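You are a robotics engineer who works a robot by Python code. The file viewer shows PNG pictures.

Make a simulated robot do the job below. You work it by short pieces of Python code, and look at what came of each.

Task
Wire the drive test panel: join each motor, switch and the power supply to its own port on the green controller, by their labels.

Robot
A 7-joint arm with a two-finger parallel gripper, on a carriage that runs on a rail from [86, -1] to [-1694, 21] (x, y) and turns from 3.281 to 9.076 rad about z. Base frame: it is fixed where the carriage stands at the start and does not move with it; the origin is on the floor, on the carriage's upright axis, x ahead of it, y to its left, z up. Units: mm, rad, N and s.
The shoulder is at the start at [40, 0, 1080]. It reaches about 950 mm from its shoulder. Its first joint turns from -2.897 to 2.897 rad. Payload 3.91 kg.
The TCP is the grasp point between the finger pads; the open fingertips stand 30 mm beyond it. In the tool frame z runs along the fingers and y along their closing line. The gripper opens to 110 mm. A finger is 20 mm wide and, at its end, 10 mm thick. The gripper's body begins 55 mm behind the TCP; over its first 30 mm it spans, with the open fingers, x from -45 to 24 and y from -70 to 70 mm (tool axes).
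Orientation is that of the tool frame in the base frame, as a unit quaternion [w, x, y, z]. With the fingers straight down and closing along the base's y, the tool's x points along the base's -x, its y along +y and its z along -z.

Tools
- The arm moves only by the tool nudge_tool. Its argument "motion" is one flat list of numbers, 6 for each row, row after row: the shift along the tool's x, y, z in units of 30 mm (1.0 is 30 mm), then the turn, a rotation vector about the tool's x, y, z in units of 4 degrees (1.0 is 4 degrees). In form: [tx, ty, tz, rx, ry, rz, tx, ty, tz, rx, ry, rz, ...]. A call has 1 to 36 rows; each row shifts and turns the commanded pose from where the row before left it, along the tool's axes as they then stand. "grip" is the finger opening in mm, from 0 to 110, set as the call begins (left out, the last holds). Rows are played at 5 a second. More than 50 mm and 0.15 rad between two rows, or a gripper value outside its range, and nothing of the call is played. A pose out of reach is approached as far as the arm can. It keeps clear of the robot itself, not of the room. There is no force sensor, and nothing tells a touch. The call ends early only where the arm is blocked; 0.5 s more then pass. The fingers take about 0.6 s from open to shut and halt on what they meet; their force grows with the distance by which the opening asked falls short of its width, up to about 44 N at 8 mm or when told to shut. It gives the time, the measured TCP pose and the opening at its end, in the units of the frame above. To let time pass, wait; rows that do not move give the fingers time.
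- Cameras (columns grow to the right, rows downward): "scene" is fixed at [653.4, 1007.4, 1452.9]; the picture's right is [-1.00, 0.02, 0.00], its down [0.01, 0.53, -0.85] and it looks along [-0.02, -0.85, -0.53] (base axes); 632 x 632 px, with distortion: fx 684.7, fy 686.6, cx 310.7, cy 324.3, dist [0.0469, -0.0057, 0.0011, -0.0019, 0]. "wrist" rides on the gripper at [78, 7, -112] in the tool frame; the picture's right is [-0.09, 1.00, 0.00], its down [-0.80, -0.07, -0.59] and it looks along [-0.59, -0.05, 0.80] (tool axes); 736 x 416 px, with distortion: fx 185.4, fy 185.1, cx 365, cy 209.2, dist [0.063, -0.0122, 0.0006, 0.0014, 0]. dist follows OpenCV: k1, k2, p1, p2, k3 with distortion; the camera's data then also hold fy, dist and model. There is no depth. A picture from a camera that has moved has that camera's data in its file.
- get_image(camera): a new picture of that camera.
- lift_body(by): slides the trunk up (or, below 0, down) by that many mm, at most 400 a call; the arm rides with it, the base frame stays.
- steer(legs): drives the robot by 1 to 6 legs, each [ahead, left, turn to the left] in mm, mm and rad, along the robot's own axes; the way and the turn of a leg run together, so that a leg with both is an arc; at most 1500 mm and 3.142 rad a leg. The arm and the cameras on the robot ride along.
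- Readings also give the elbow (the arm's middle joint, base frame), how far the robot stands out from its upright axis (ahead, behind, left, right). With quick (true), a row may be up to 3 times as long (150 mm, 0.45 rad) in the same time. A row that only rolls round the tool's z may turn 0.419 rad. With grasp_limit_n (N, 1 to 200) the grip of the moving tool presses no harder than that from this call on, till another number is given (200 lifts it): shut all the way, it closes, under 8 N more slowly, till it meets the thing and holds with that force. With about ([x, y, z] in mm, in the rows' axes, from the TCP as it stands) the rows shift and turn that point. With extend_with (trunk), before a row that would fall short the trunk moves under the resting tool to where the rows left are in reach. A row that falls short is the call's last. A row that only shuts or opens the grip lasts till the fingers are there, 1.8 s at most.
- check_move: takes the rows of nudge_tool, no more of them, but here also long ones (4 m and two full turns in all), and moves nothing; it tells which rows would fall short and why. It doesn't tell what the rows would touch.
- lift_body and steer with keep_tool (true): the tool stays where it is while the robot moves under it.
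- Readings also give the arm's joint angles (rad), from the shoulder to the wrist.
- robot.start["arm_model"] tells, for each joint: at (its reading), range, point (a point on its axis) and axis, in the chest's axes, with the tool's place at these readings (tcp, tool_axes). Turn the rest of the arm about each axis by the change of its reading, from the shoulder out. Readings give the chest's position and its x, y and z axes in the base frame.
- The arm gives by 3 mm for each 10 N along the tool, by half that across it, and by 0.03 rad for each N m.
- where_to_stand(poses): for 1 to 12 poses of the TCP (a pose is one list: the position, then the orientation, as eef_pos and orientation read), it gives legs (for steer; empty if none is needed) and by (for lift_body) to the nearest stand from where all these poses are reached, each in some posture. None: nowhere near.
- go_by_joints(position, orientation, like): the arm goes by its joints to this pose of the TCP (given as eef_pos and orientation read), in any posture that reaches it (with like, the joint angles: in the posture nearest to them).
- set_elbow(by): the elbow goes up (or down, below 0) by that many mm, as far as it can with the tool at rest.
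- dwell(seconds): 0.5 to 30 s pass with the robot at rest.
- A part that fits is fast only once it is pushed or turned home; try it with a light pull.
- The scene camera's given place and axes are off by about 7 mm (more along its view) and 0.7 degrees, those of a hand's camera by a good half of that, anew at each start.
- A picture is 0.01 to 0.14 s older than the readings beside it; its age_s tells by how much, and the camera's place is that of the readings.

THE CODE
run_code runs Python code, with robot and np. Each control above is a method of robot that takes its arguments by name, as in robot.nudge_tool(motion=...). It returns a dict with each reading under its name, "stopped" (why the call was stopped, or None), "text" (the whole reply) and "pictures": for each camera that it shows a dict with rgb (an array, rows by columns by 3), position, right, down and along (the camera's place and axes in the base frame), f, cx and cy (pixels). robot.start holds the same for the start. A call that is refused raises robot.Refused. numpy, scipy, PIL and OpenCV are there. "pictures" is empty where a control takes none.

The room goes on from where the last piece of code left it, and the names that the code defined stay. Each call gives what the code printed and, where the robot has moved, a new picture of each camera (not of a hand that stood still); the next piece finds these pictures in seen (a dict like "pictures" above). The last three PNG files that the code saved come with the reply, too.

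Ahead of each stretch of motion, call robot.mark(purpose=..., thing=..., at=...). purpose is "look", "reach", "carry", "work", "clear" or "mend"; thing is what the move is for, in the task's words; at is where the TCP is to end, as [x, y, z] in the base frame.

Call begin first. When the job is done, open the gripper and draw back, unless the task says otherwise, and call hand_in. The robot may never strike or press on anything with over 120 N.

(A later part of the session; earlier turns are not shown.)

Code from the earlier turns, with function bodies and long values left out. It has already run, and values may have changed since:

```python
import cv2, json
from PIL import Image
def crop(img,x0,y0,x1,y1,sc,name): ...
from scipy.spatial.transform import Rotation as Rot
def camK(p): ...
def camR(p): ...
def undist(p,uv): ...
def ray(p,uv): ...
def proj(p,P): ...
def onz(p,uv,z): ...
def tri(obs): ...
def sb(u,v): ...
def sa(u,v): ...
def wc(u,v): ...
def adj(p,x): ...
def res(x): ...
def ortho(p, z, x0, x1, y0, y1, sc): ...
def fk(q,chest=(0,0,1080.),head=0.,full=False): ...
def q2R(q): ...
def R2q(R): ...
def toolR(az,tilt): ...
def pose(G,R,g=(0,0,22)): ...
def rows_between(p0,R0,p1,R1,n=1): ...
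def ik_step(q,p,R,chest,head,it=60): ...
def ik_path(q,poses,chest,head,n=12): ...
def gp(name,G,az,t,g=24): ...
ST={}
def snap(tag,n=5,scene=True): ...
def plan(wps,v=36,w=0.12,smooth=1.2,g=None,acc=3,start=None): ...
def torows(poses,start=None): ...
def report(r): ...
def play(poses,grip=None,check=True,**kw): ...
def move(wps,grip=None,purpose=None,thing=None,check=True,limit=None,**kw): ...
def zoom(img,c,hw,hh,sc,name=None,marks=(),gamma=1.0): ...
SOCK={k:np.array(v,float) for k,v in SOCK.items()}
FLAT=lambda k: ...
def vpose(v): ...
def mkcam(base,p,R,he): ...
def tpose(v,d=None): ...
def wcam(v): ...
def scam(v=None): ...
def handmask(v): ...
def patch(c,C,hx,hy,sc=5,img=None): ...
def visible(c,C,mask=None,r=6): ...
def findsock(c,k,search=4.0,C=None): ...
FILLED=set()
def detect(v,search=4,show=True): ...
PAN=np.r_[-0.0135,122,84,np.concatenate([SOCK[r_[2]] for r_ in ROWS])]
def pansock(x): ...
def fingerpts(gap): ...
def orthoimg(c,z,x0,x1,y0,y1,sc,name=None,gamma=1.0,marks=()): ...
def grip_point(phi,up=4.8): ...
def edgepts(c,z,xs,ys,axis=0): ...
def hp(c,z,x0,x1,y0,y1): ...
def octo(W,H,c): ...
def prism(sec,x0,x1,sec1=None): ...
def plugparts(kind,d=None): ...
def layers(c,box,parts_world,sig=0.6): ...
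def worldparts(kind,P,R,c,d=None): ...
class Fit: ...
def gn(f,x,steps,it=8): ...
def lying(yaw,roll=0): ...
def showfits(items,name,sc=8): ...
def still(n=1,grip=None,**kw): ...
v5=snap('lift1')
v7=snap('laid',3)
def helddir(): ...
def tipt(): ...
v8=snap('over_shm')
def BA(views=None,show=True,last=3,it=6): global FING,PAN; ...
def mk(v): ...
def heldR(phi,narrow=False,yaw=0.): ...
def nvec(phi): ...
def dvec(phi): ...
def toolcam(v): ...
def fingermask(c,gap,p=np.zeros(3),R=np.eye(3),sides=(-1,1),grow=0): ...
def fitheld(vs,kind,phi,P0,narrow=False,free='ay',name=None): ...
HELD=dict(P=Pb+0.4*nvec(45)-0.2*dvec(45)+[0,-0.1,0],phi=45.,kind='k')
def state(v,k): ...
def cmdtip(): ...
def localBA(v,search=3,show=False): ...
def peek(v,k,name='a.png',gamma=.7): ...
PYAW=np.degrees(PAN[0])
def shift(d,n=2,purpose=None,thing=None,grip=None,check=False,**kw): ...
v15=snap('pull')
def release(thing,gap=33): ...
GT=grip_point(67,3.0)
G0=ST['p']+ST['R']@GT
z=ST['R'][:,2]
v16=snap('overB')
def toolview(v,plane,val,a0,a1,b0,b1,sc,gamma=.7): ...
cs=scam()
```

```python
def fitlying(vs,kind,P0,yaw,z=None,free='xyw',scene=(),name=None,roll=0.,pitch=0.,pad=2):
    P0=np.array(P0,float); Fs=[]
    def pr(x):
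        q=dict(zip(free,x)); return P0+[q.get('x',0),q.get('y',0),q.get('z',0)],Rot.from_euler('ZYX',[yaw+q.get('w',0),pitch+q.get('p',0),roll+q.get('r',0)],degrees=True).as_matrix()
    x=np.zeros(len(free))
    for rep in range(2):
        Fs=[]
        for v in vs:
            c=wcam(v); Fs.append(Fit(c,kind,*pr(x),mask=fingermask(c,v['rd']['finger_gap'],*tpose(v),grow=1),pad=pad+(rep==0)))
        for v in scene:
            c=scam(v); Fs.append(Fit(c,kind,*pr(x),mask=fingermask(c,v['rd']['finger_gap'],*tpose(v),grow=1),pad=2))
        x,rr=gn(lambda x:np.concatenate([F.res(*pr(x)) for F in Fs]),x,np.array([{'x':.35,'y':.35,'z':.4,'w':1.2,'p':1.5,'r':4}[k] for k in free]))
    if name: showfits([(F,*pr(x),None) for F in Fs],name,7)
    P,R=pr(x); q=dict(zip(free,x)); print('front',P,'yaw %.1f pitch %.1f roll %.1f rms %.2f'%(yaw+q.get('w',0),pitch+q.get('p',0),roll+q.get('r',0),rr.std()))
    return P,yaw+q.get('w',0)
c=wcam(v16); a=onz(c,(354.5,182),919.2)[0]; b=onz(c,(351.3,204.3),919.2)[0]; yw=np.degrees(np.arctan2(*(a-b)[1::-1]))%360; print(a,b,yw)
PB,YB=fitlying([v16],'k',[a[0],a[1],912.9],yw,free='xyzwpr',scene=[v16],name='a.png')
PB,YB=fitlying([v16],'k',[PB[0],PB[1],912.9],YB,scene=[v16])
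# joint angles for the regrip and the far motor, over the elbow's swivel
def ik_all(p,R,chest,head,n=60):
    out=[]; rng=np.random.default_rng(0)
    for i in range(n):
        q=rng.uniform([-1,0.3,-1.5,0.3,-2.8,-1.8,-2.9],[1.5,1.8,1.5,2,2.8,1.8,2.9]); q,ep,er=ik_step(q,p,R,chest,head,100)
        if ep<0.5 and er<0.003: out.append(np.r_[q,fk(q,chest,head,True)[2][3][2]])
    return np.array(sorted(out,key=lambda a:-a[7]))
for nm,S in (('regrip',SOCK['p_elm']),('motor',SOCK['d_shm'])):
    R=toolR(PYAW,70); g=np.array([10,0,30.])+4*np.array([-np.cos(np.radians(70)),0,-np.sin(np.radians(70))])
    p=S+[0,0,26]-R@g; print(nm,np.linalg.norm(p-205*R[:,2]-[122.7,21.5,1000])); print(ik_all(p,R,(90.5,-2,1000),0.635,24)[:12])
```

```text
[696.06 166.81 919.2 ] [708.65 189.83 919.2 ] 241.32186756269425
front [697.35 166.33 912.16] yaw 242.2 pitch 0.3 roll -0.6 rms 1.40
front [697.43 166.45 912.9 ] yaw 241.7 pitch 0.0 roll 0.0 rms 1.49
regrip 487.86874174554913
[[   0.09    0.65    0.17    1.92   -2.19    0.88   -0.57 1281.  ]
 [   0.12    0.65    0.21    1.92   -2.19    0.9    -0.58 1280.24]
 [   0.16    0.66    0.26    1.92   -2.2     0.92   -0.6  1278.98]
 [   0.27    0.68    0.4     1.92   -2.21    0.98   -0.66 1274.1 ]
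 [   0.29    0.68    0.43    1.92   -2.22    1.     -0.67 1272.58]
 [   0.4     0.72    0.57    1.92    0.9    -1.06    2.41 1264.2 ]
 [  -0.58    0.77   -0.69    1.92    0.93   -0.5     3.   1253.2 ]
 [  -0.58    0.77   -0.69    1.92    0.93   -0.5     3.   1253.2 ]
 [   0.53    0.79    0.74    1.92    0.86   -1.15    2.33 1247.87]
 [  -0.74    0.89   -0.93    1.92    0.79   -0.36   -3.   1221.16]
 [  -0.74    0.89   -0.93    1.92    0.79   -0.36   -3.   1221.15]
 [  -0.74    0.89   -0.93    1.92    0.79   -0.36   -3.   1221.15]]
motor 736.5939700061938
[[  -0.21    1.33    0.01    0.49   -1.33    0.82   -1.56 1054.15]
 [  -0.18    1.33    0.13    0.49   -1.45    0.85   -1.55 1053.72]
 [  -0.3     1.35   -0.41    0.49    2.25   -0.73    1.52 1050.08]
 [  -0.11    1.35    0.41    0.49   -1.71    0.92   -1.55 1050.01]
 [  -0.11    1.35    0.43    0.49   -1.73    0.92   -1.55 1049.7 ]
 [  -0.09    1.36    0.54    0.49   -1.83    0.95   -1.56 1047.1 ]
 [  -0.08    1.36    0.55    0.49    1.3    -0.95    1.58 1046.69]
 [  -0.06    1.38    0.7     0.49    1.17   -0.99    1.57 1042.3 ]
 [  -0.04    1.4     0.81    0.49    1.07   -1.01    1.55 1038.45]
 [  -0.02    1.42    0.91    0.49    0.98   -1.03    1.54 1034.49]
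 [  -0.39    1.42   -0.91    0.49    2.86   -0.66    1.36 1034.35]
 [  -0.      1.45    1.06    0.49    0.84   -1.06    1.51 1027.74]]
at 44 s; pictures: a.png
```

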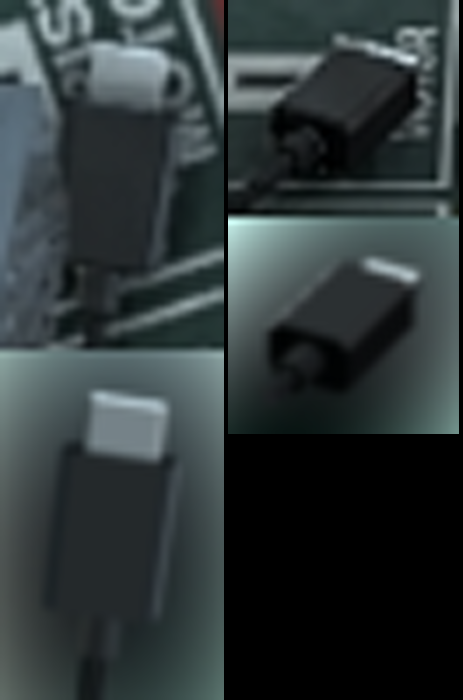

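```python
CORN=np.array([-10,0,30.])
def udir(yaw): return np.array([np.cos(np.radians(yaw)),np.sin(np.radians(yaw)),0])
def pickpose(P,yaw,phi,zs,back=16.5,up=0.3):
    C=np.array(P,float)-back*udir(yaw); C[2]=zs+up; return C,toolR(yaw,90-phi)
def seth(v,kind,phi,zax,back=16.5,bias=0.5,name=None,vs=None):
    """plug in the hand: its height over the fingers' corner from the gripping pose, the rest from the wrist picture"""
    p,R=tpose(v); c=p+R@CORN; dl=zax-c[2]+bias
    ph=90-np.degrees(np.arccos(-R[2,2]))
    P0=grip_point(ph,dl)+back*dvec(ph)
    P,q,rms=fitheld(vs or [v],kind,ph,P0,free='ay',name=name)
    if abs(q['a'])>1.2 or abs(q['y'])>1: P,q2,rms=fitheld(vs or [v],kind,ph,P,free='ay',name=name)
    HELD.update(P=P,phi=ph,kind=kind,narrow=False); print('corner z %.1f delta %.2f phi %.1f'%(c[2],dl,ph),'front',P,'ahead of corner %.1f'%((P-CORN)@dvec(ph)),rms)
C,R=pickpose(PB,YB,36,906.5)
r=move([(C+[0,0,16],R),(C,R,10)],g=CORN,v=24,smooth=0.8,purpose='reach',thing='free plug of the shoulder motor lead')
r=still(1,0)
v17=snap('gotB'); localBA(v17,show=True); seth(v17,'k',36,912.85,name='a.png')
```

```text
NOT MOVED: would fall short: row 7 (row 7: joint 6 at its end (1 is at the shoulder); short by 5.0 mm and 0.035 rad; no clear posture reaches the last pose from here; it does with the tool turned by [-0.14, -0.262, 0.419] rad about the base axes; with extend_with the robot looks for a place from which the rows are in reach)
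t 44.2 tcp [686.2, 182.0, 998.5] err [-0.45 -0.43 -0.02] rot err [-0.11  0.08  0.23] gap 0.0 q [0.681, 0.923, 0.789, 1.271, -0.855, 1.555, -0.504] elbow [443.5, 37.8, 1286.6] chest [90.7, -2.7, 1080.4] 
gotB d_shl [486.25 167.73] off [-0.07  0.52] con 136 rms 2.6 res 0.79 [2.45 2.27]
gotB p_wrm [334.69 180.93] off [-0.24  0.6 ] con 134 rms 9.3 res 0.81 [6.83 3.  ]
gotB d_elm [222.57 147.58] off [-0.17  0.51] con 129 rms 4.1 res 0.81 [6.9  3.02]
cost 118.9 n 265 he [0.89 0.9  1.66] [ 0.06 -0.07  0.15] sd [0.23 0.21 0.32] [0.04 0.04 0.05] scene rms 0.68 fing [ 0.23  1.03 -0.35] rms 0.4
yaw -0.72 pitch [121.98  84.01] rows [544.83 328.32 890.43 664.85 326.93 906.41 721.84 326.32 906.4  829.9  325.03 906.44] sd [0.24 0.3  0.37]
  gotB 3 [ 0.23 -0.45  0.06] [0.   0.03 0.01] med 0.12 []
corner z 966.5 delta -53.17 phi 66.9 front [-16.11  -0.07  85.2 ] ahead of corner 16.0 2.79
at 44 s; pictures: scene, wrist, a.png
```

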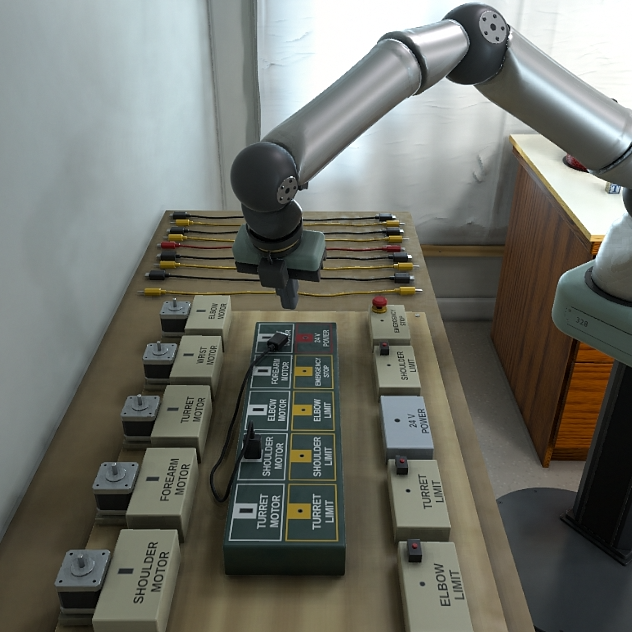

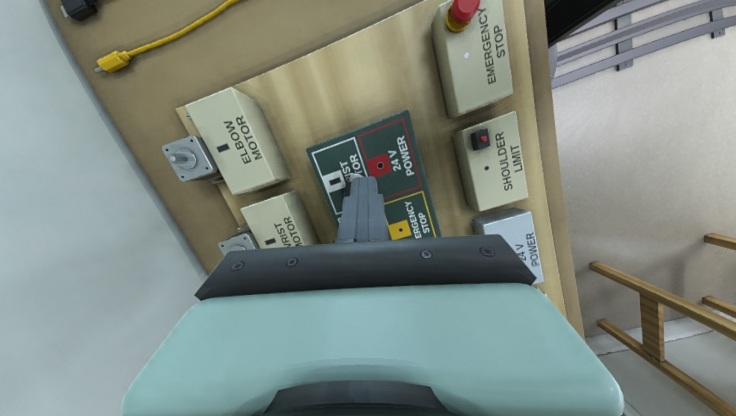

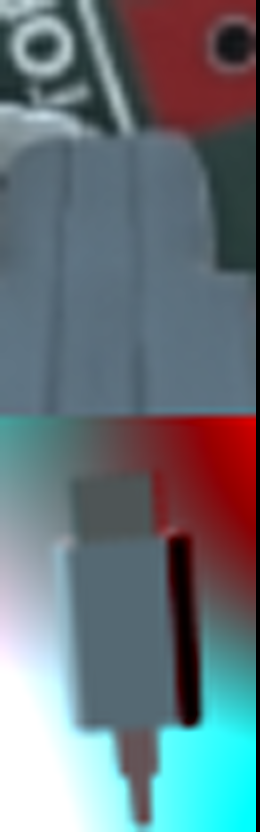

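```python
class NotMoved(Exception): pass
def play(poses,grip=None,check=True,**kw):
    k=0
    while k<len(poses):
        part=poses[k:k+36]; rows=torows(part)
        if check:
            c=robot.check_move(motion=rows)['text']
            if 'every row is in reach' not in c: raise NotMoved(c)
        a=dict(kw)
        if grip is not None: a['grip']=float(grip)
        r=robot.nudge_tool(motion=rows,**a); ST['p'],ST['R']=part[-1]; report(r); k+=36
        if r['stopped']: raise NotMoved('stopped: '+str(r['stopped']))
    return r
def test(wps,**kw): 
    poses=plan(wps,**kw); 
    if len(poses)>36: poses=[poses[int(round(i))] for i in np.linspace(0,len(poses)-1,36)]
    return robot.check_move(motion=torows(poses))['text']
for phi in (40,42,45,48,52):
    C,R=pickpose(PB,YB,phi,906.5); print(phi,test([(C+[0,0,16],R),(C,R,10)],g=CORN,v=24,smooth=0.8))
```

```text
40 every row is in reach
42 every row is in reach
45 every row is in reach
48 every row is in reach
52 every row is in reach
at 44 s; pictures: scene, wrist
```

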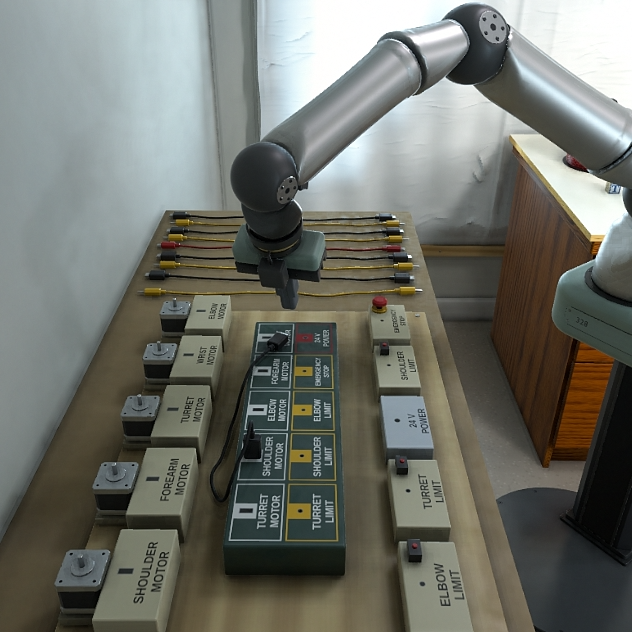

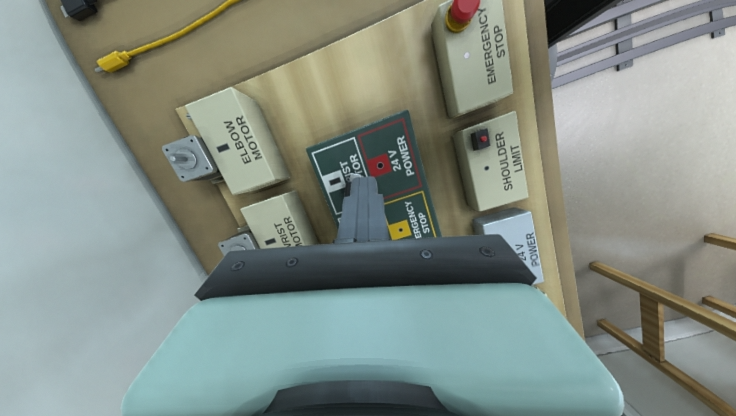

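```python
C,R=pickpose(PB,YB,45,906.45,back=17.5)
r=move([(C+[0,0,18],R),(C,R,10)],grip=33,g=CORN,v=24,smooth=0.8,purpose='reach',thing='free plug of the shoulder motor lead')
r=still(1,0)
v18=snap('gotB'); FILLED.add('p_wrm'); localBA(v18,show=True); seth(v18,'k',45,912.8,back=17.5,name='a.png'); FILLED.discard('p_wrm')
```

```text
t 46.3 tcp [712.2, 190.9, 934.9] err [-0.26 -3.4  -0.13] rot err [-0.13 -0.01  0.01] gap 32.9 q [0.386, 1.286, 0.56, 0.684, -0.922, 1.974, -0.487] elbow [481.6, 134.8, 1154.9] chest [90.6, -2.8, 1080.4] 
t 46.9 tcp [712.4, 191.0, 935.0] err [-0.06 -3.3  -0.03] rot err [-0.16 -0.16  0.07] gap 18.7 q [0.384, 1.286, 0.56, 0.684, -0.922, 1.976, -0.487] elbow [479.2, 135.0, 1154.8] chest [90.6, -2.7, 1080.4] 
gotB d_estop [452.11  39.42] off [0.07 0.34] con 133 rms 1.8 res 0.87 [2.56 2.38]
gotB d_shl [529.09 131.1 ] off [-0.09  0.4 ] con 94 rms 2.1 res 1.01 [2.57 2.37]
gotB d_24v [633.16 246.09] off [-0.3  0.9] con 126 rms 2.9 res 1.18 [3.49 3.32]
gotB p_24v [392.7 153.1] off [0.27 0.2 ] con 55 rms 4.6 res 1.04 [2.95 2.86]
gotB d_elm [199.6  177.99] off [-0.   -0.01] con 124 rms 4.5 res 0.98 [6.82 2.94]
cost 122.5 n 275 he [0.88 0.96 1.66] [ 0.07 -0.06  0.17] sd [0.22 0.2  0.29] [0.04 0.04 0.04] scene rms 0.66 fing [ 0.24  1.04 -0.32] rms 0.41
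yaw -0.74 pitch [121.98  84.01] rows [544.85 328.36 890.43 664.89 326.94 906.39 721.87 326.3  906.39 829.93 324.97 906.43] sd [0.23 0.27 0.33]
  gotB 5 [-0.31 -0.04 -0.26] [-0.15 -0.03  0.07] med 0.21 []
corner z 906.6 delta 6.71 phi 44.8 front [ 5.52  0.11 36.1 ] ahead of corner 15.3 1.56
at 47 s; pictures: scene, wrist, a.png
```

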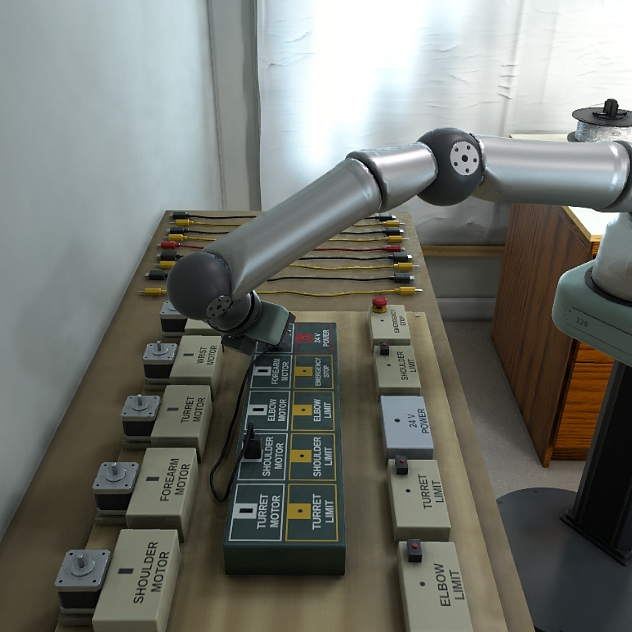

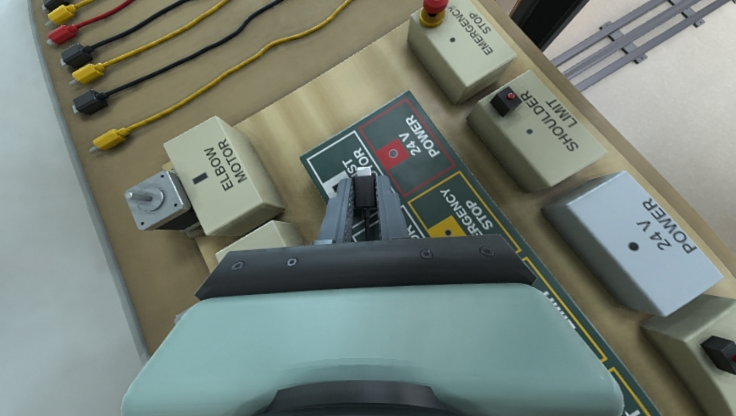

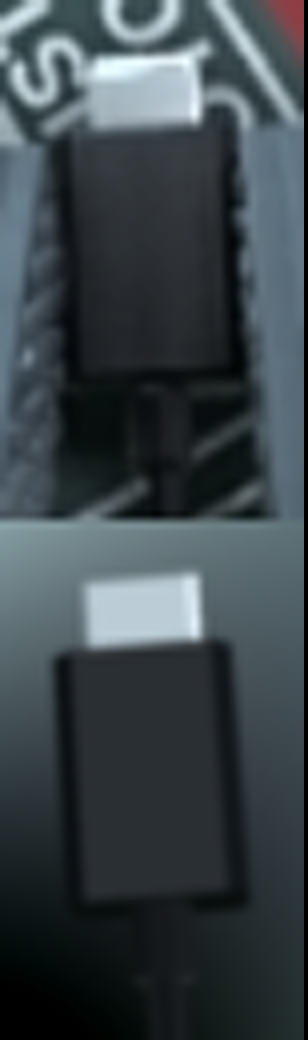

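```python
PYAW=np.degrees(PAN[0])
def plugR(az): return toolR(az,-HELD['phi'])
GT=tipt(); T0=cmdtip(); S=SOCK['p_elm']
r=move([(T0+[2,6,28],ST['R'],14),((712,250,965),toolR(258,0)),(S+[0,0,30],plugR(270+PYAW)),(S+[0,0,7],plugR(270+PYAW),10)],v=26,purpose='carry',thing='free plug of the shoulder motor lead, to a rest for the regrip')
v19=snap('near_tmp'); FILLED.add('p_elm'); localBA(v19,4,True); state(v19,'p_elm'); peek(v19,'p_elm'); print(fitheld([v19],'k',HELD['phi'],HELD['P'],free='ay'))
```

```text
t 51.6 tcp [721.8, 303.8, 953.4] err [ 0.1  -0.97  1.71] rot err [-0.01  0.15 -0.25] gap 18.8 q [1.044, 1.267, 1.223, 1.408, -0.518, 0.757, -1.038] elbow [473.3, -91.7, 1182.3] chest [90.6, -2.8, 1080.4] 
near_tmp d_24v [584.19 117.28] off [-0.18  0.78] con 72 rms 5.8 res 0.43 [3.37 3.31]
near_tmp p_estop [487.38  58.01] off [0.06 0.05] con 130 rms 4.5 res 1.64 [2.46 2.28]
near_tmp p_ell [428.75 153.17] off [0.13 0.65] con 129 rms 3.3 res 0.46 [2.5  2.18]
near_tmp p_shl [411.01 181.89] off [0.49 0.72] con 69 rms 2.5 res 0.21 [2.48 2.26]
near_tmp p_fom [346.26  77.73] off [ 0.47 -0.04] con 163 rms 8.1 res 2.03 [6.94 3.06]
near_tmp d_tum [242.75 169.61] off [1.13 0.3 ] con 74 rms 4.2 res 0.37 [7.11 3.03]
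near_tmp d_fom [299.76 197.84] off [1.23 0.32] con 58 rms 3.9 res 0.14 [7.24 2.87]
cost 133.0 n 289 he [0.88 0.95 1.68] [ 0.07 -0.06  0.16] sd [0.21 0.2  0.29] [0.04 0.03 0.04] scene rms 0.66 fing [ 0.24  1.03 -0.31] rms 0.41
yaw -0.74 pitch [122.    84.03] rows [544.88 328.39 890.43 664.91 326.93 906.39 721.91 326.3  906.38 829.96 324.95 906.43] sd [0.23 0.27 0.33]
  near_tmp 7 [-0.44  0.37 -0.35] [-0.    0.    0.12] med 0.67 []
near_tmp tip-socket [-0.01  0.1   7.63] lean deg [-0.11  0.02] closing line az 179.15 cmd-vision [-0.03 -0.09 -0.63]
(array([ 5.36,  0.25, 35.95]), {'a': np.float64(-0.22), 'y': np.float64(0.14)}, np.float64(1.74))
at 52 s; pictures: scene, wrist, a.png
```

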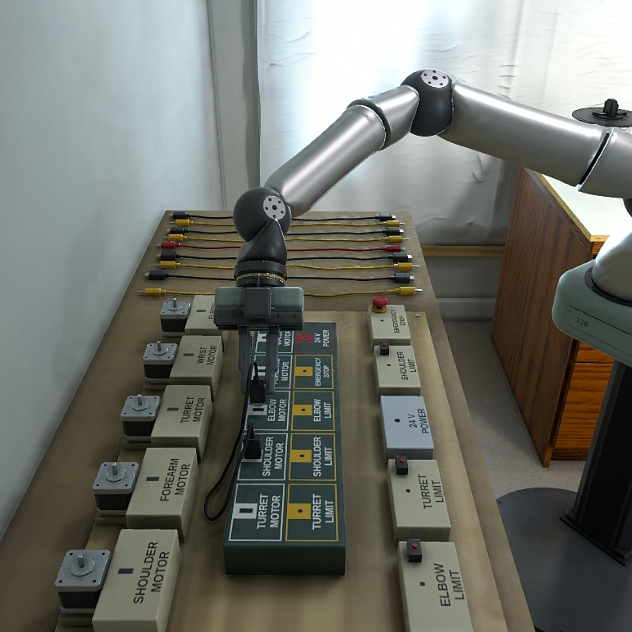

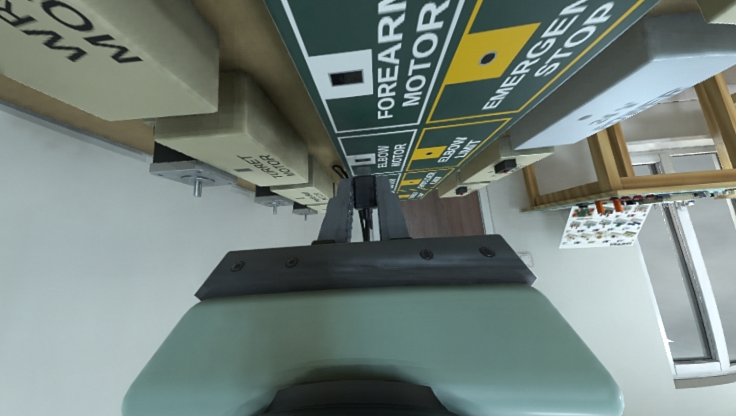

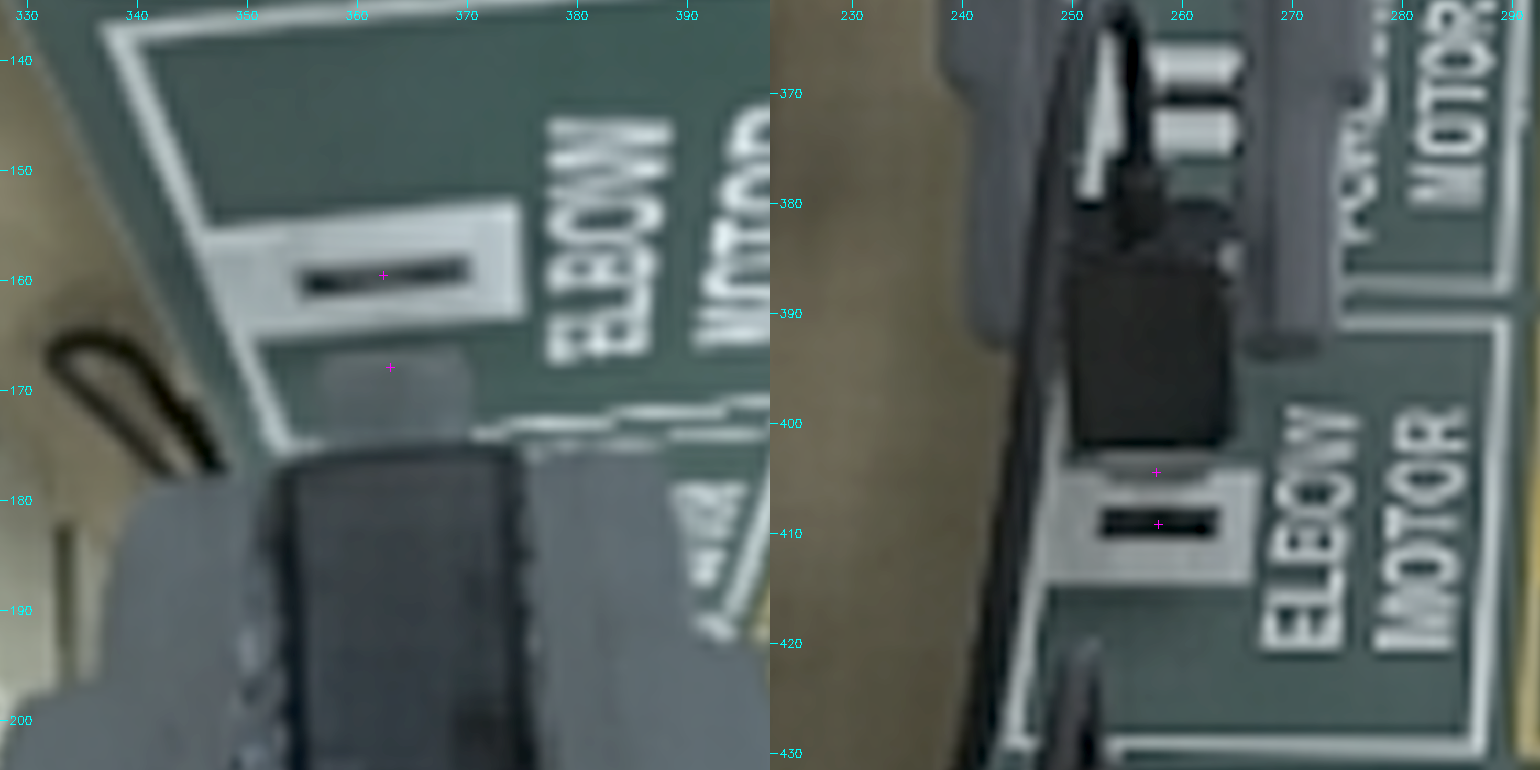

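```python
def seq(ds,purpose=None,thing=None,grip=None,**kw):
    p=ST['p'].copy(); poses=[]
    for d in ds: p=p+np.array(d,float); poses.append((p.copy(),ST['R']))
    if purpose: robot.mark(purpose=purpose,thing=thing,at=[float(x) for x in p])
    return play(poses,grip,False,**kw)
r=seq([(0,0,-3.5),(0,0,-3.5),(0,0,-3),(0,0,-3),(0,0,-3.2),(0,0,0),(0,0,3.8)],'carry','stand the free plug halfway in a slot for the regrip')
v20=snap('tmp'); localBA(v20); state(v20,'p_elm'); peek(v20,'p_elm')
```

```text
t 53.1 tcp [722.7, 303.9, 939.2] err [ 1.   -0.87 -0.09] rot err [ 0.2   0.23 -0.04] gap 18.8 q [1.042, 1.29, 1.215, 1.403, -0.52, 0.747, -1.054] elbow [476.0, -91.0, 1171.1] chest [90.4, -2.7, 1080.3] 
cost 149.7 n 301 he [0.88 0.94 1.71] [ 0.06 -0.06  0.16] sd [0.21 0.2  0.28] [0.04 0.03 0.04] scene rms 0.65 fing [ 0.24  1.03 -0.3 ] rms 0.4
yaw -0.74 pitch [122.    84.05] rows [544.89 328.42 890.38 664.92 326.93 906.34 721.94 326.29 906.33 830.   324.93 906.38] sd [0.22 0.27 0.32]
  tmp 6 [-0.28  0.53  0.08] [ 0.04 -0.02  0.08] med 0.77 []
tmp tip-socket [ 0.3  -0.32 -5.68] lean deg [-0.25  0.27] closing line az 179.29 cmd-vision [-0.37  0.33  0.33]
at 53 s; pictures: scene, wrist, a.png
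```

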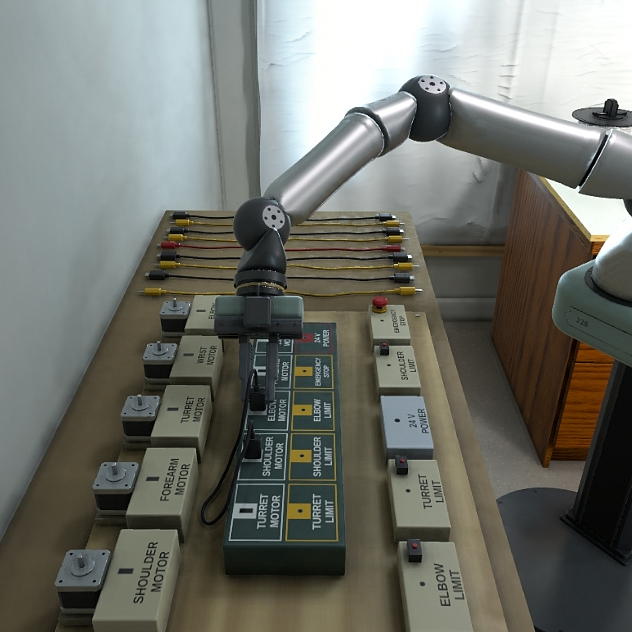

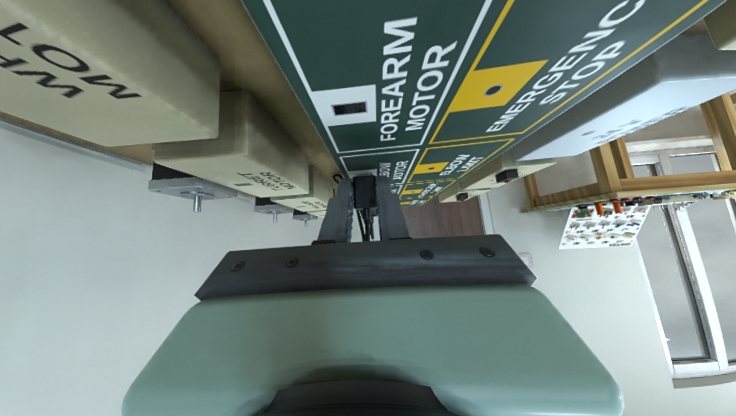

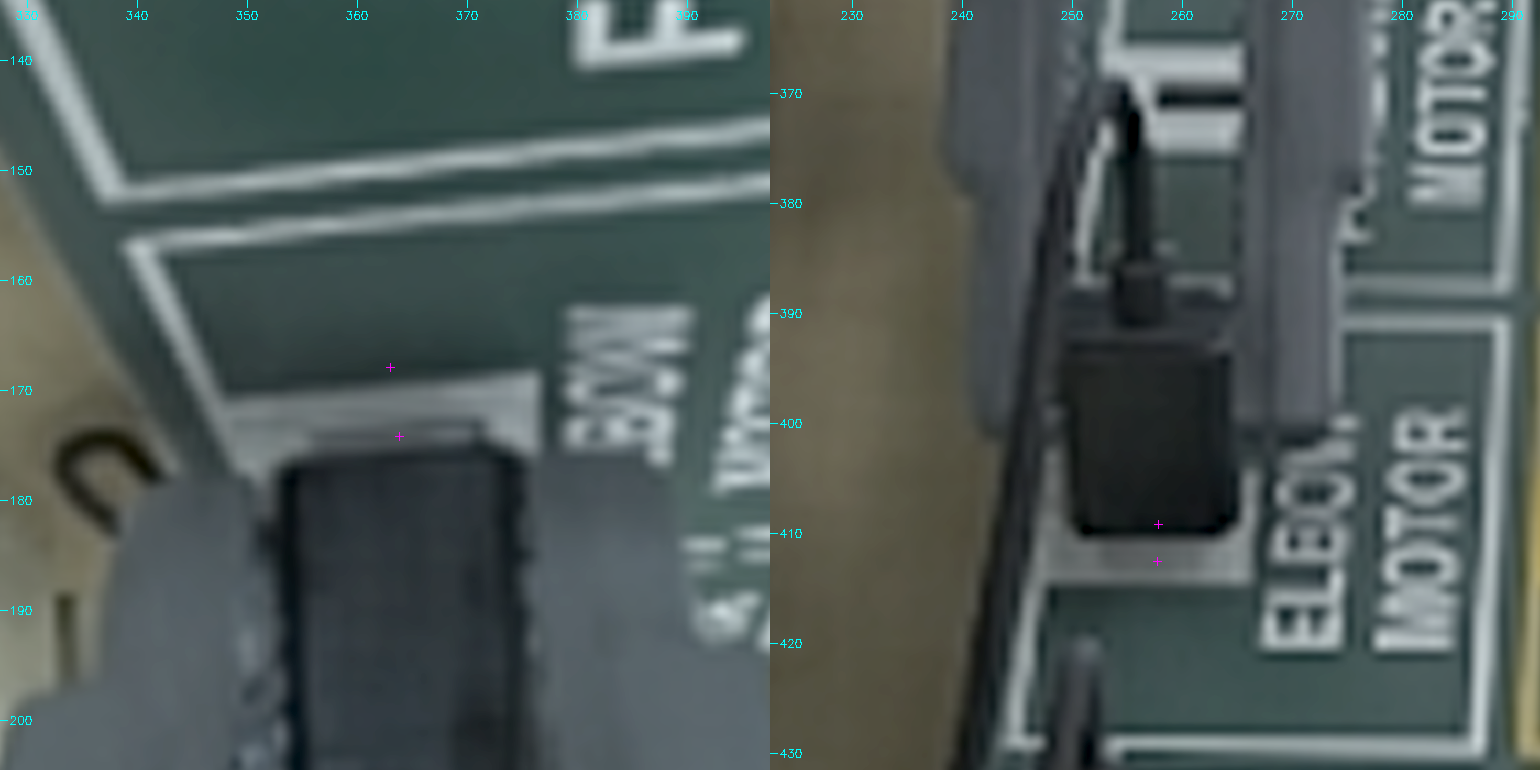

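```python
TMP=SOCK['p_elm']+[0,0,8.3-5.6]     # front face of the standing plug
RU=toolR(360+PYAW,70); FC=np.array([10,0,30.])
CG=TMP+5*udir(PYAW)+[0,0,5+18.8]     # foremost finger corner at the regrip
G0=ST['p']+ST['R']@FC; z=ST['R'][:,2]
wps=[(G0-32*z+[0,0,8],ST['R'],14),((700,285,985),toolR(295,-15)),((690,305,1008),toolR(335,30)),(CG+[-38,0,80],RU)]
print(test(wps,g=FC,v=30))
release('free plug standing for the regrip')
r=move(wps,g=FC,v=30,purpose='reach',thing='free plug of the shoulder motor lead, by its wide faces')
v21=snap('swing'); localBA(v21)
```

```text
every row is in reach
t 53.7 tcp [723.8, 303.3, 938.8] err [ 2.1  -1.47 -0.49] rot err [-0.06  0.04 -0.21] gap 32.9 q [1.04, 1.288, 1.213, 1.401, -0.522, 0.747, -1.056] elbow [473.6, -91.9, 1174.2] chest [90.8, -2.7, 1080.3] 
t 59.3 tcp [659.1, 326.7, 1013.1] err [ 1.77  0.07 -0.6 ] rot err [-0.04  0.04 -0.41] gap 32.9 q [0.482, 0.735, 0.724, 2.011, -2.243, 1.192, -0.742] elbow [387.9, 89.4, 1339.7] chest [90.7, -2.6, 1080.3] 
cost 155.6 n 319 he [0.83 0.94 1.56] [ 0.07 -0.05  0.17] sd [0.2  0.19 0.26] [0.03 0.03 0.04] scene rms 0.66 fing [ 0.22  1.03 -0.43] rms 0.41
yaw -0.75 pitch [121.99  84.03] rows [544.97 328.39 890.53 665.   326.89 906.48 722.03 326.25 906.47 830.11 324.88 906.49] sd [0.21 0.25 0.3 ]
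  swing 9 [-0.67 -0.22 -0.43] [ 0.08 -0.04  0.  ] med 0.23 []
at 59 s; pictures: scene, wrist
```

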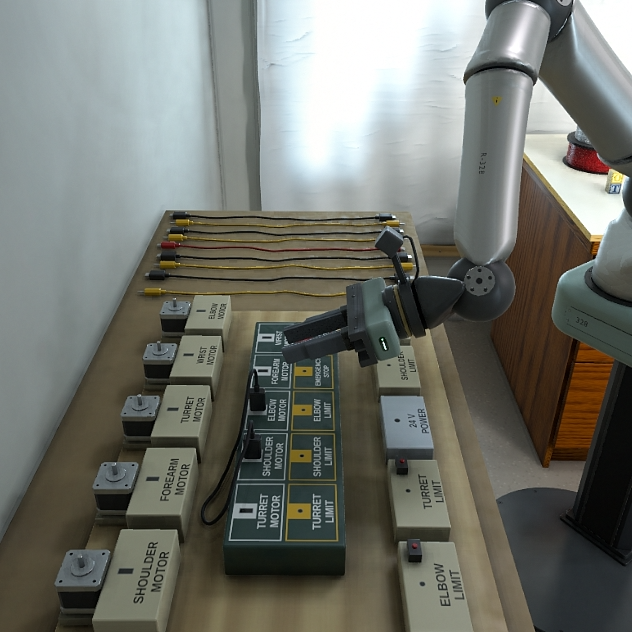

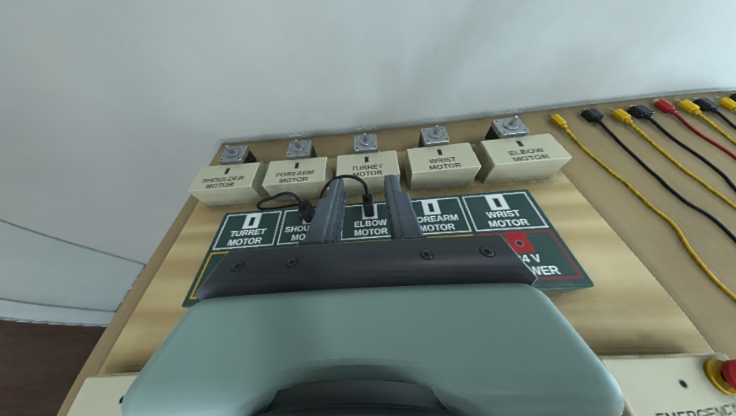

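```python
def trunk(by,purpose,thing):
    z0=ST['r']['chest position'][2]
    robot.mark(purpose=purpose,thing=thing,at=[float(x) for x in ST['p']+[0,0,by]])
    r=robot.lift_body(by=float(by)); ST['p']=ST['p']+[0,0,r['chest position'][2]-z0]; report(r); return r
r=trunk(-74,'reach','free plug of the shoulder motor lead, by its wide faces')
v22=snap('low'); localBA(v22)
p,R=tpose(v22); off=ST['p']+ST['R']@FC-(p+R@FC); print('cmd-vision',off)
zoom(v22['w']['rgb'],(365,165),70,60,7,'a.png',gamma=.7); zoom(v22['s'],(300,400),90,70,6,'b.png',gamma=.7);
```

```text
t 60.7 tcp [658.9, 325.6, 940.3] err [ 1.57 -1.03 -1.1 ] rot err [-0.04  0.04 -0.41] gap 32.9 q [0.48, 0.738, 0.723, 2.009, -2.244, 1.194, -0.742] elbow [393.2, 87.7, 1267.0] chest [89.5, -0.8, 1008.0] 
cost 160.8 n 345 he [0.86 0.95 1.55] [ 0.07 -0.05  0.19] sd [0.19 0.18 0.24] [0.03 0.03 0.04] scene rms 0.68 fing [ 0.23  1.04 -0.39] rms 0.41
yaw -0.75 pitch [121.99  84.04] rows [544.98 328.38 890.52 665.   326.86 906.45 722.04 326.2  906.44 830.13 324.83 906.46] sd [0.2  0.23 0.28]
  low 13 [-0.04  0.13  0.25] [ 0.07 -0.    0.  ] med 0.34 []
cmd-vision [-1.85  0.1   1.67]
at 61 s; pictures: scene, wrist, a.png, b.png
```

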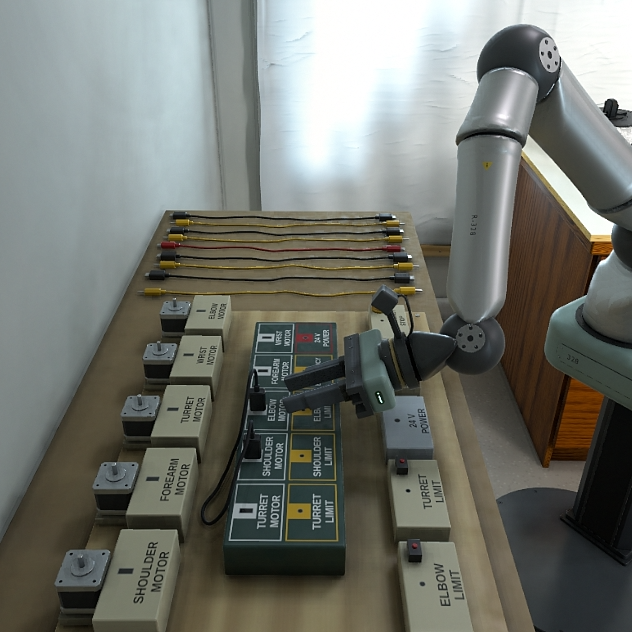

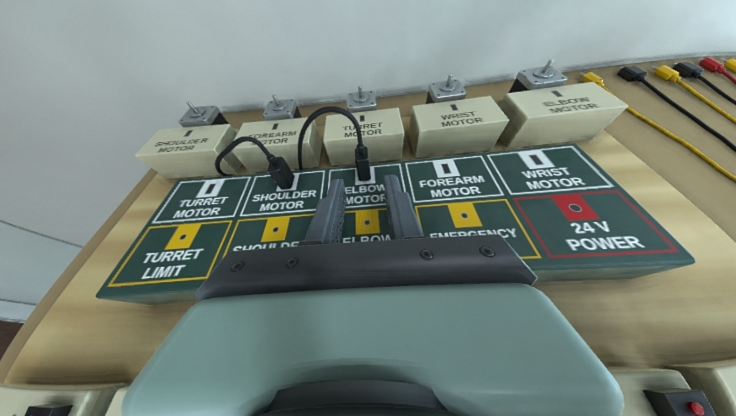

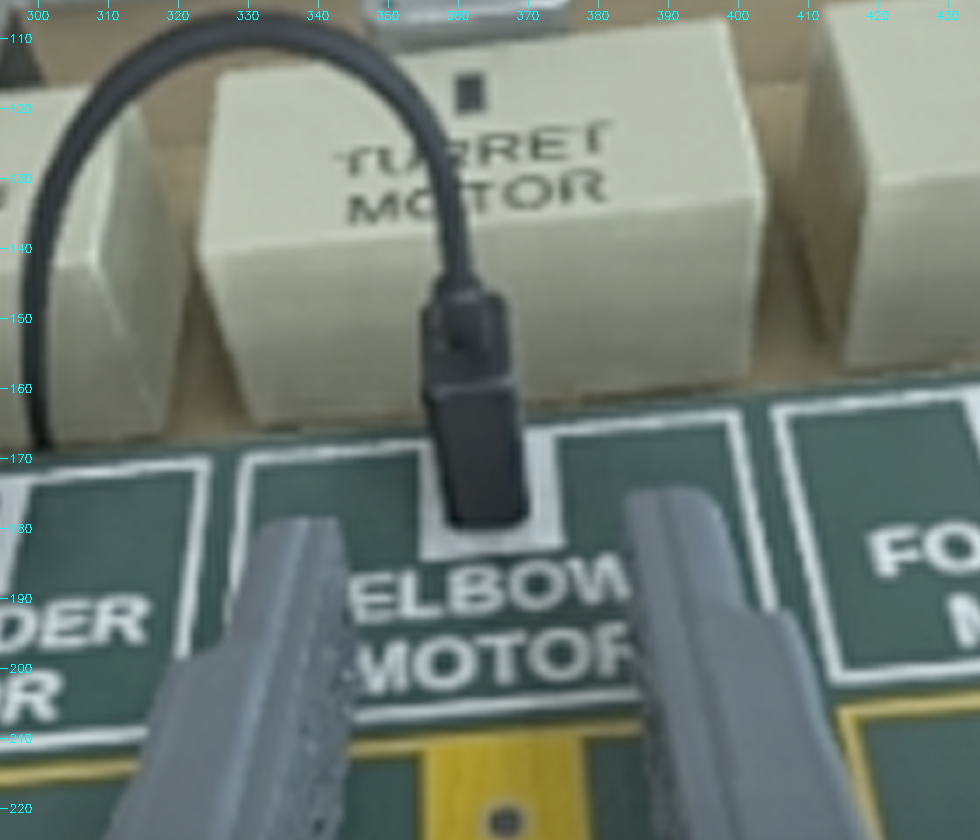

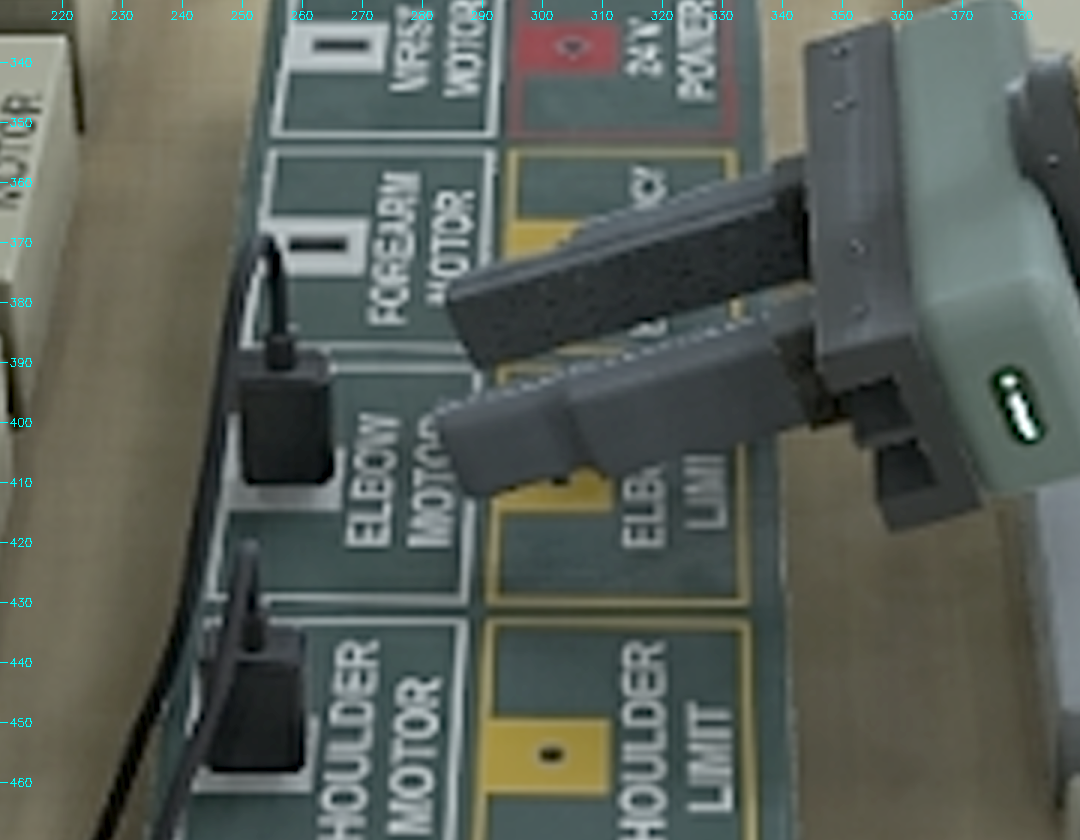

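```python
TMP=SOCK['p_elm']+[0,0,2.7]; CG=TMP+5*udir(PYAW)+[0,0,5+18.8]
r=move([(CG+off*[0.7,1,0.8],RU)],g=FC,v=14,grip=26,purpose='reach',thing='free plug of the shoulder motor lead, by its wide faces')
r=still(1,0)
v23=snap('regrip'); localBA(v23)
p,R=tpose(v23); print('corner-plug',p+R@FC-TMP,'cmd-vision',ST['p']-p)
ph=np.degrees(np.arctan2(-(R.T@[0,0,1.])[0],-(R.T@[0,0,1.])[2])); Pn=R.T@(TMP-p); print(ph,Pn)
print(fitheld([v23],'k',ph,Pn,narrow=True,free='hy',name='b.png'))
zoom(v23['w']['rgb'],(365,175),45,50,9,'a.png',proj(wcam(v23),[TMP,TMP+[0,0,26.7],TMP+[0,0,34.7]]),gamma=.7);
```

```text
t 62.3 tcp [695.7, 326.1, 934.8] err [ 1.56 -0.54 -0.34] rot err [ 0.05 -0.05  0.07] gap 25.6 q [0.489, 0.782, 0.686, 1.915, -2.283, 1.127, -0.775] elbow [405.3, 88.6, 1257.6] chest [89.5, -0.8, 1008.0] 
t 62.8 tcp [695.8, 326.1, 934.9] err [ 1.66 -0.54 -0.24] rot err [ 0.05 -0.05  0.07] gap 12.0 q [0.489, 0.782, 0.686, 1.915, -2.283, 1.126, -0.775] elbow [404.1, 86.5, 1257.6] chest [89.5, -0.8, 1008.0] 
cost 165.5 n 365 he [0.85 0.99 1.59] [ 0.07 -0.05  0.18] sd [0.18 0.18 0.23] [0.03 0.03 0.04] scene rms 0.72 fing [ 0.23  1.03 -0.39] rms 0.41
yaw -0.75 pitch [121.99  84.04] rows [544.96 328.43 890.5  664.99 326.91 906.44 722.02 326.24 906.43 830.14 324.89 906.45] sd [0.19 0.22 0.26]
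  regrip 10 [ 0.18 -0.46 -0.21] [-0.01  0.02  0.05] med 0.36 []
corner-plug [ 5.43 -0.2  23.94] cmd-vision [-1.73  0.31  1.18]
-69.96996556202573 [-14.35  -0.15  33.09]
(array([-14.19,   0.23,  33.54]), {'h': np.float64(0.47), 'y': np.float64(0.37)}, np.float64(0.61))
at 63 s; pictures: scene, wrist, b.png, a.png
```

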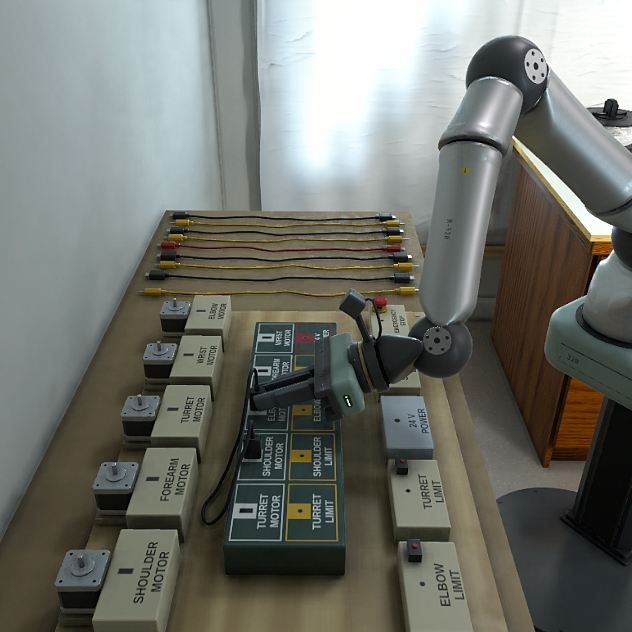

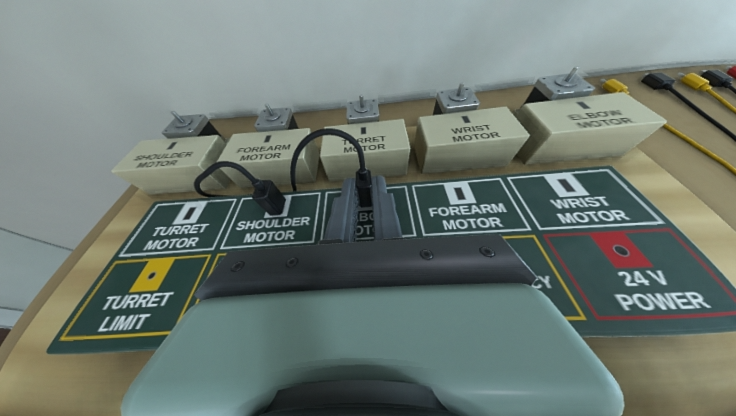

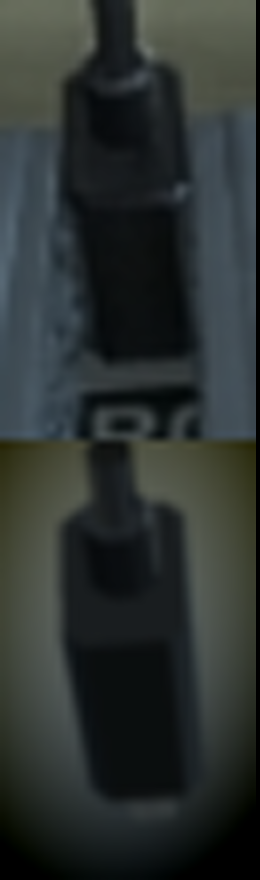

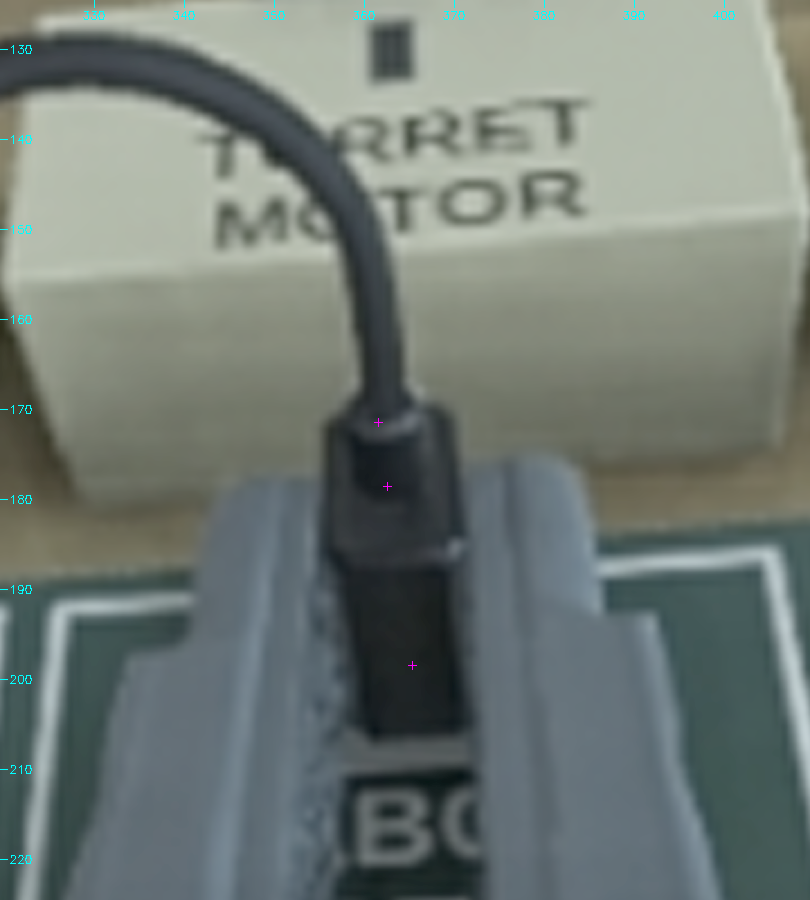

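```python
HELD.update(P=Pn+[0,0.2,0]+0.15*nvec(ph),phi=ph,kind='k',narrow=True); GT=tipt(); T0=cmdtip(); S=SOCK['d_shm']; FILLED.discard('p_elm')
wps=[(T0+[0,0,16],ST['R'],5),(T0+[6,4,72],RU,18),((790,470,975),RU),(S+[-3,-5,32],RU),(S+[-1.5,0,10],RU,9)]
print(test(wps,v=24,smooth=0.9))
r=move(wps,v=24,smooth=0.9,purpose='carry',thing='shoulder motor lead to the shoulder motor')
v24=snap('near_dshm'); localBA(v24,4,True); state(v24,'d_shm')
def peek(v,k,name='a.png',gamma=.7):
    c=wcam(v); p,R=tpose(v); cs=scam(v); M=[p+R@tipt(),SOCK[k]]
    A=zoom(v['w']['rgb'],(363,170 if HELD['phi']>0 else 200),35,35,11,None,proj(c,M),gamma); B=zoom(v['s'],proj(cs,SOCK[k])[0]-[0,12],35,35,11,None,proj(cs,M),gamma)
    Image.fromarray(np.hstack([A,B])).save(name)
peek(v24,'d_shm'); print(fitheld([v24],'k',HELD['phi'],HELD['P'],narrow=True,free='hyp',name='b.png'))
```

```text
every row is in reach
t 67.6 tcp [805.9, 567.0, 946.3] err [ 0.39 -2.23 -3.75] rot err [-0.05 -0.21  0.01] gap 12.0 q [-0.056, 1.365, 0.67, 0.494, -1.944, 0.984, -1.578] elbow [400.6, 279.6, 1051.5] chest [90.3, -0.8, 1005.0] 
near_dshm d_tum [651.6  187.37] off [-1.1  -0.21] con 102 rms 3.9 res 0.74 [7.08 3.14]
near_dshm d_fom [496.5  198.43] off [-0.97 -0.29] con 109 rms 4.3 res 0.80 [6.83 3.02]
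cost 166.9 n 369 he [0.86 1.02 1.62] [ 0.08 -0.05  0.18] sd [0.18 0.17 0.22] [0.03 0.03 0.04] scene rms 0.71 fing [ 0.23  1.04 -0.35] rms 0.41
yaw -0.75 pitch [121.95  84.02] rows [544.94 328.39 890.51 664.93 326.87 906.44 721.94 326.2  906.44 830.03 324.84 906.45] sd [0.19 0.21 0.25]
  near_dshm 2 [0.64 0.26 0.07] [ 0.   -0.01  0.06] med 0.04 []
near_dshm tip-socket [ 0.33 -1.28  6.42] lean deg [ 0.26 -0.14] closing line az -90.75 cmd-vision [-1.72  1.39  3.57]
(array([-14.23,   0.38,  33.44]), {'h': np.float64(0.22), 'y': np.float64(0.33), 'p': np.float64(-1.23)}, np.float64(0.67))
at 68 s; pictures: scene, wrist, a.png, b.png
```

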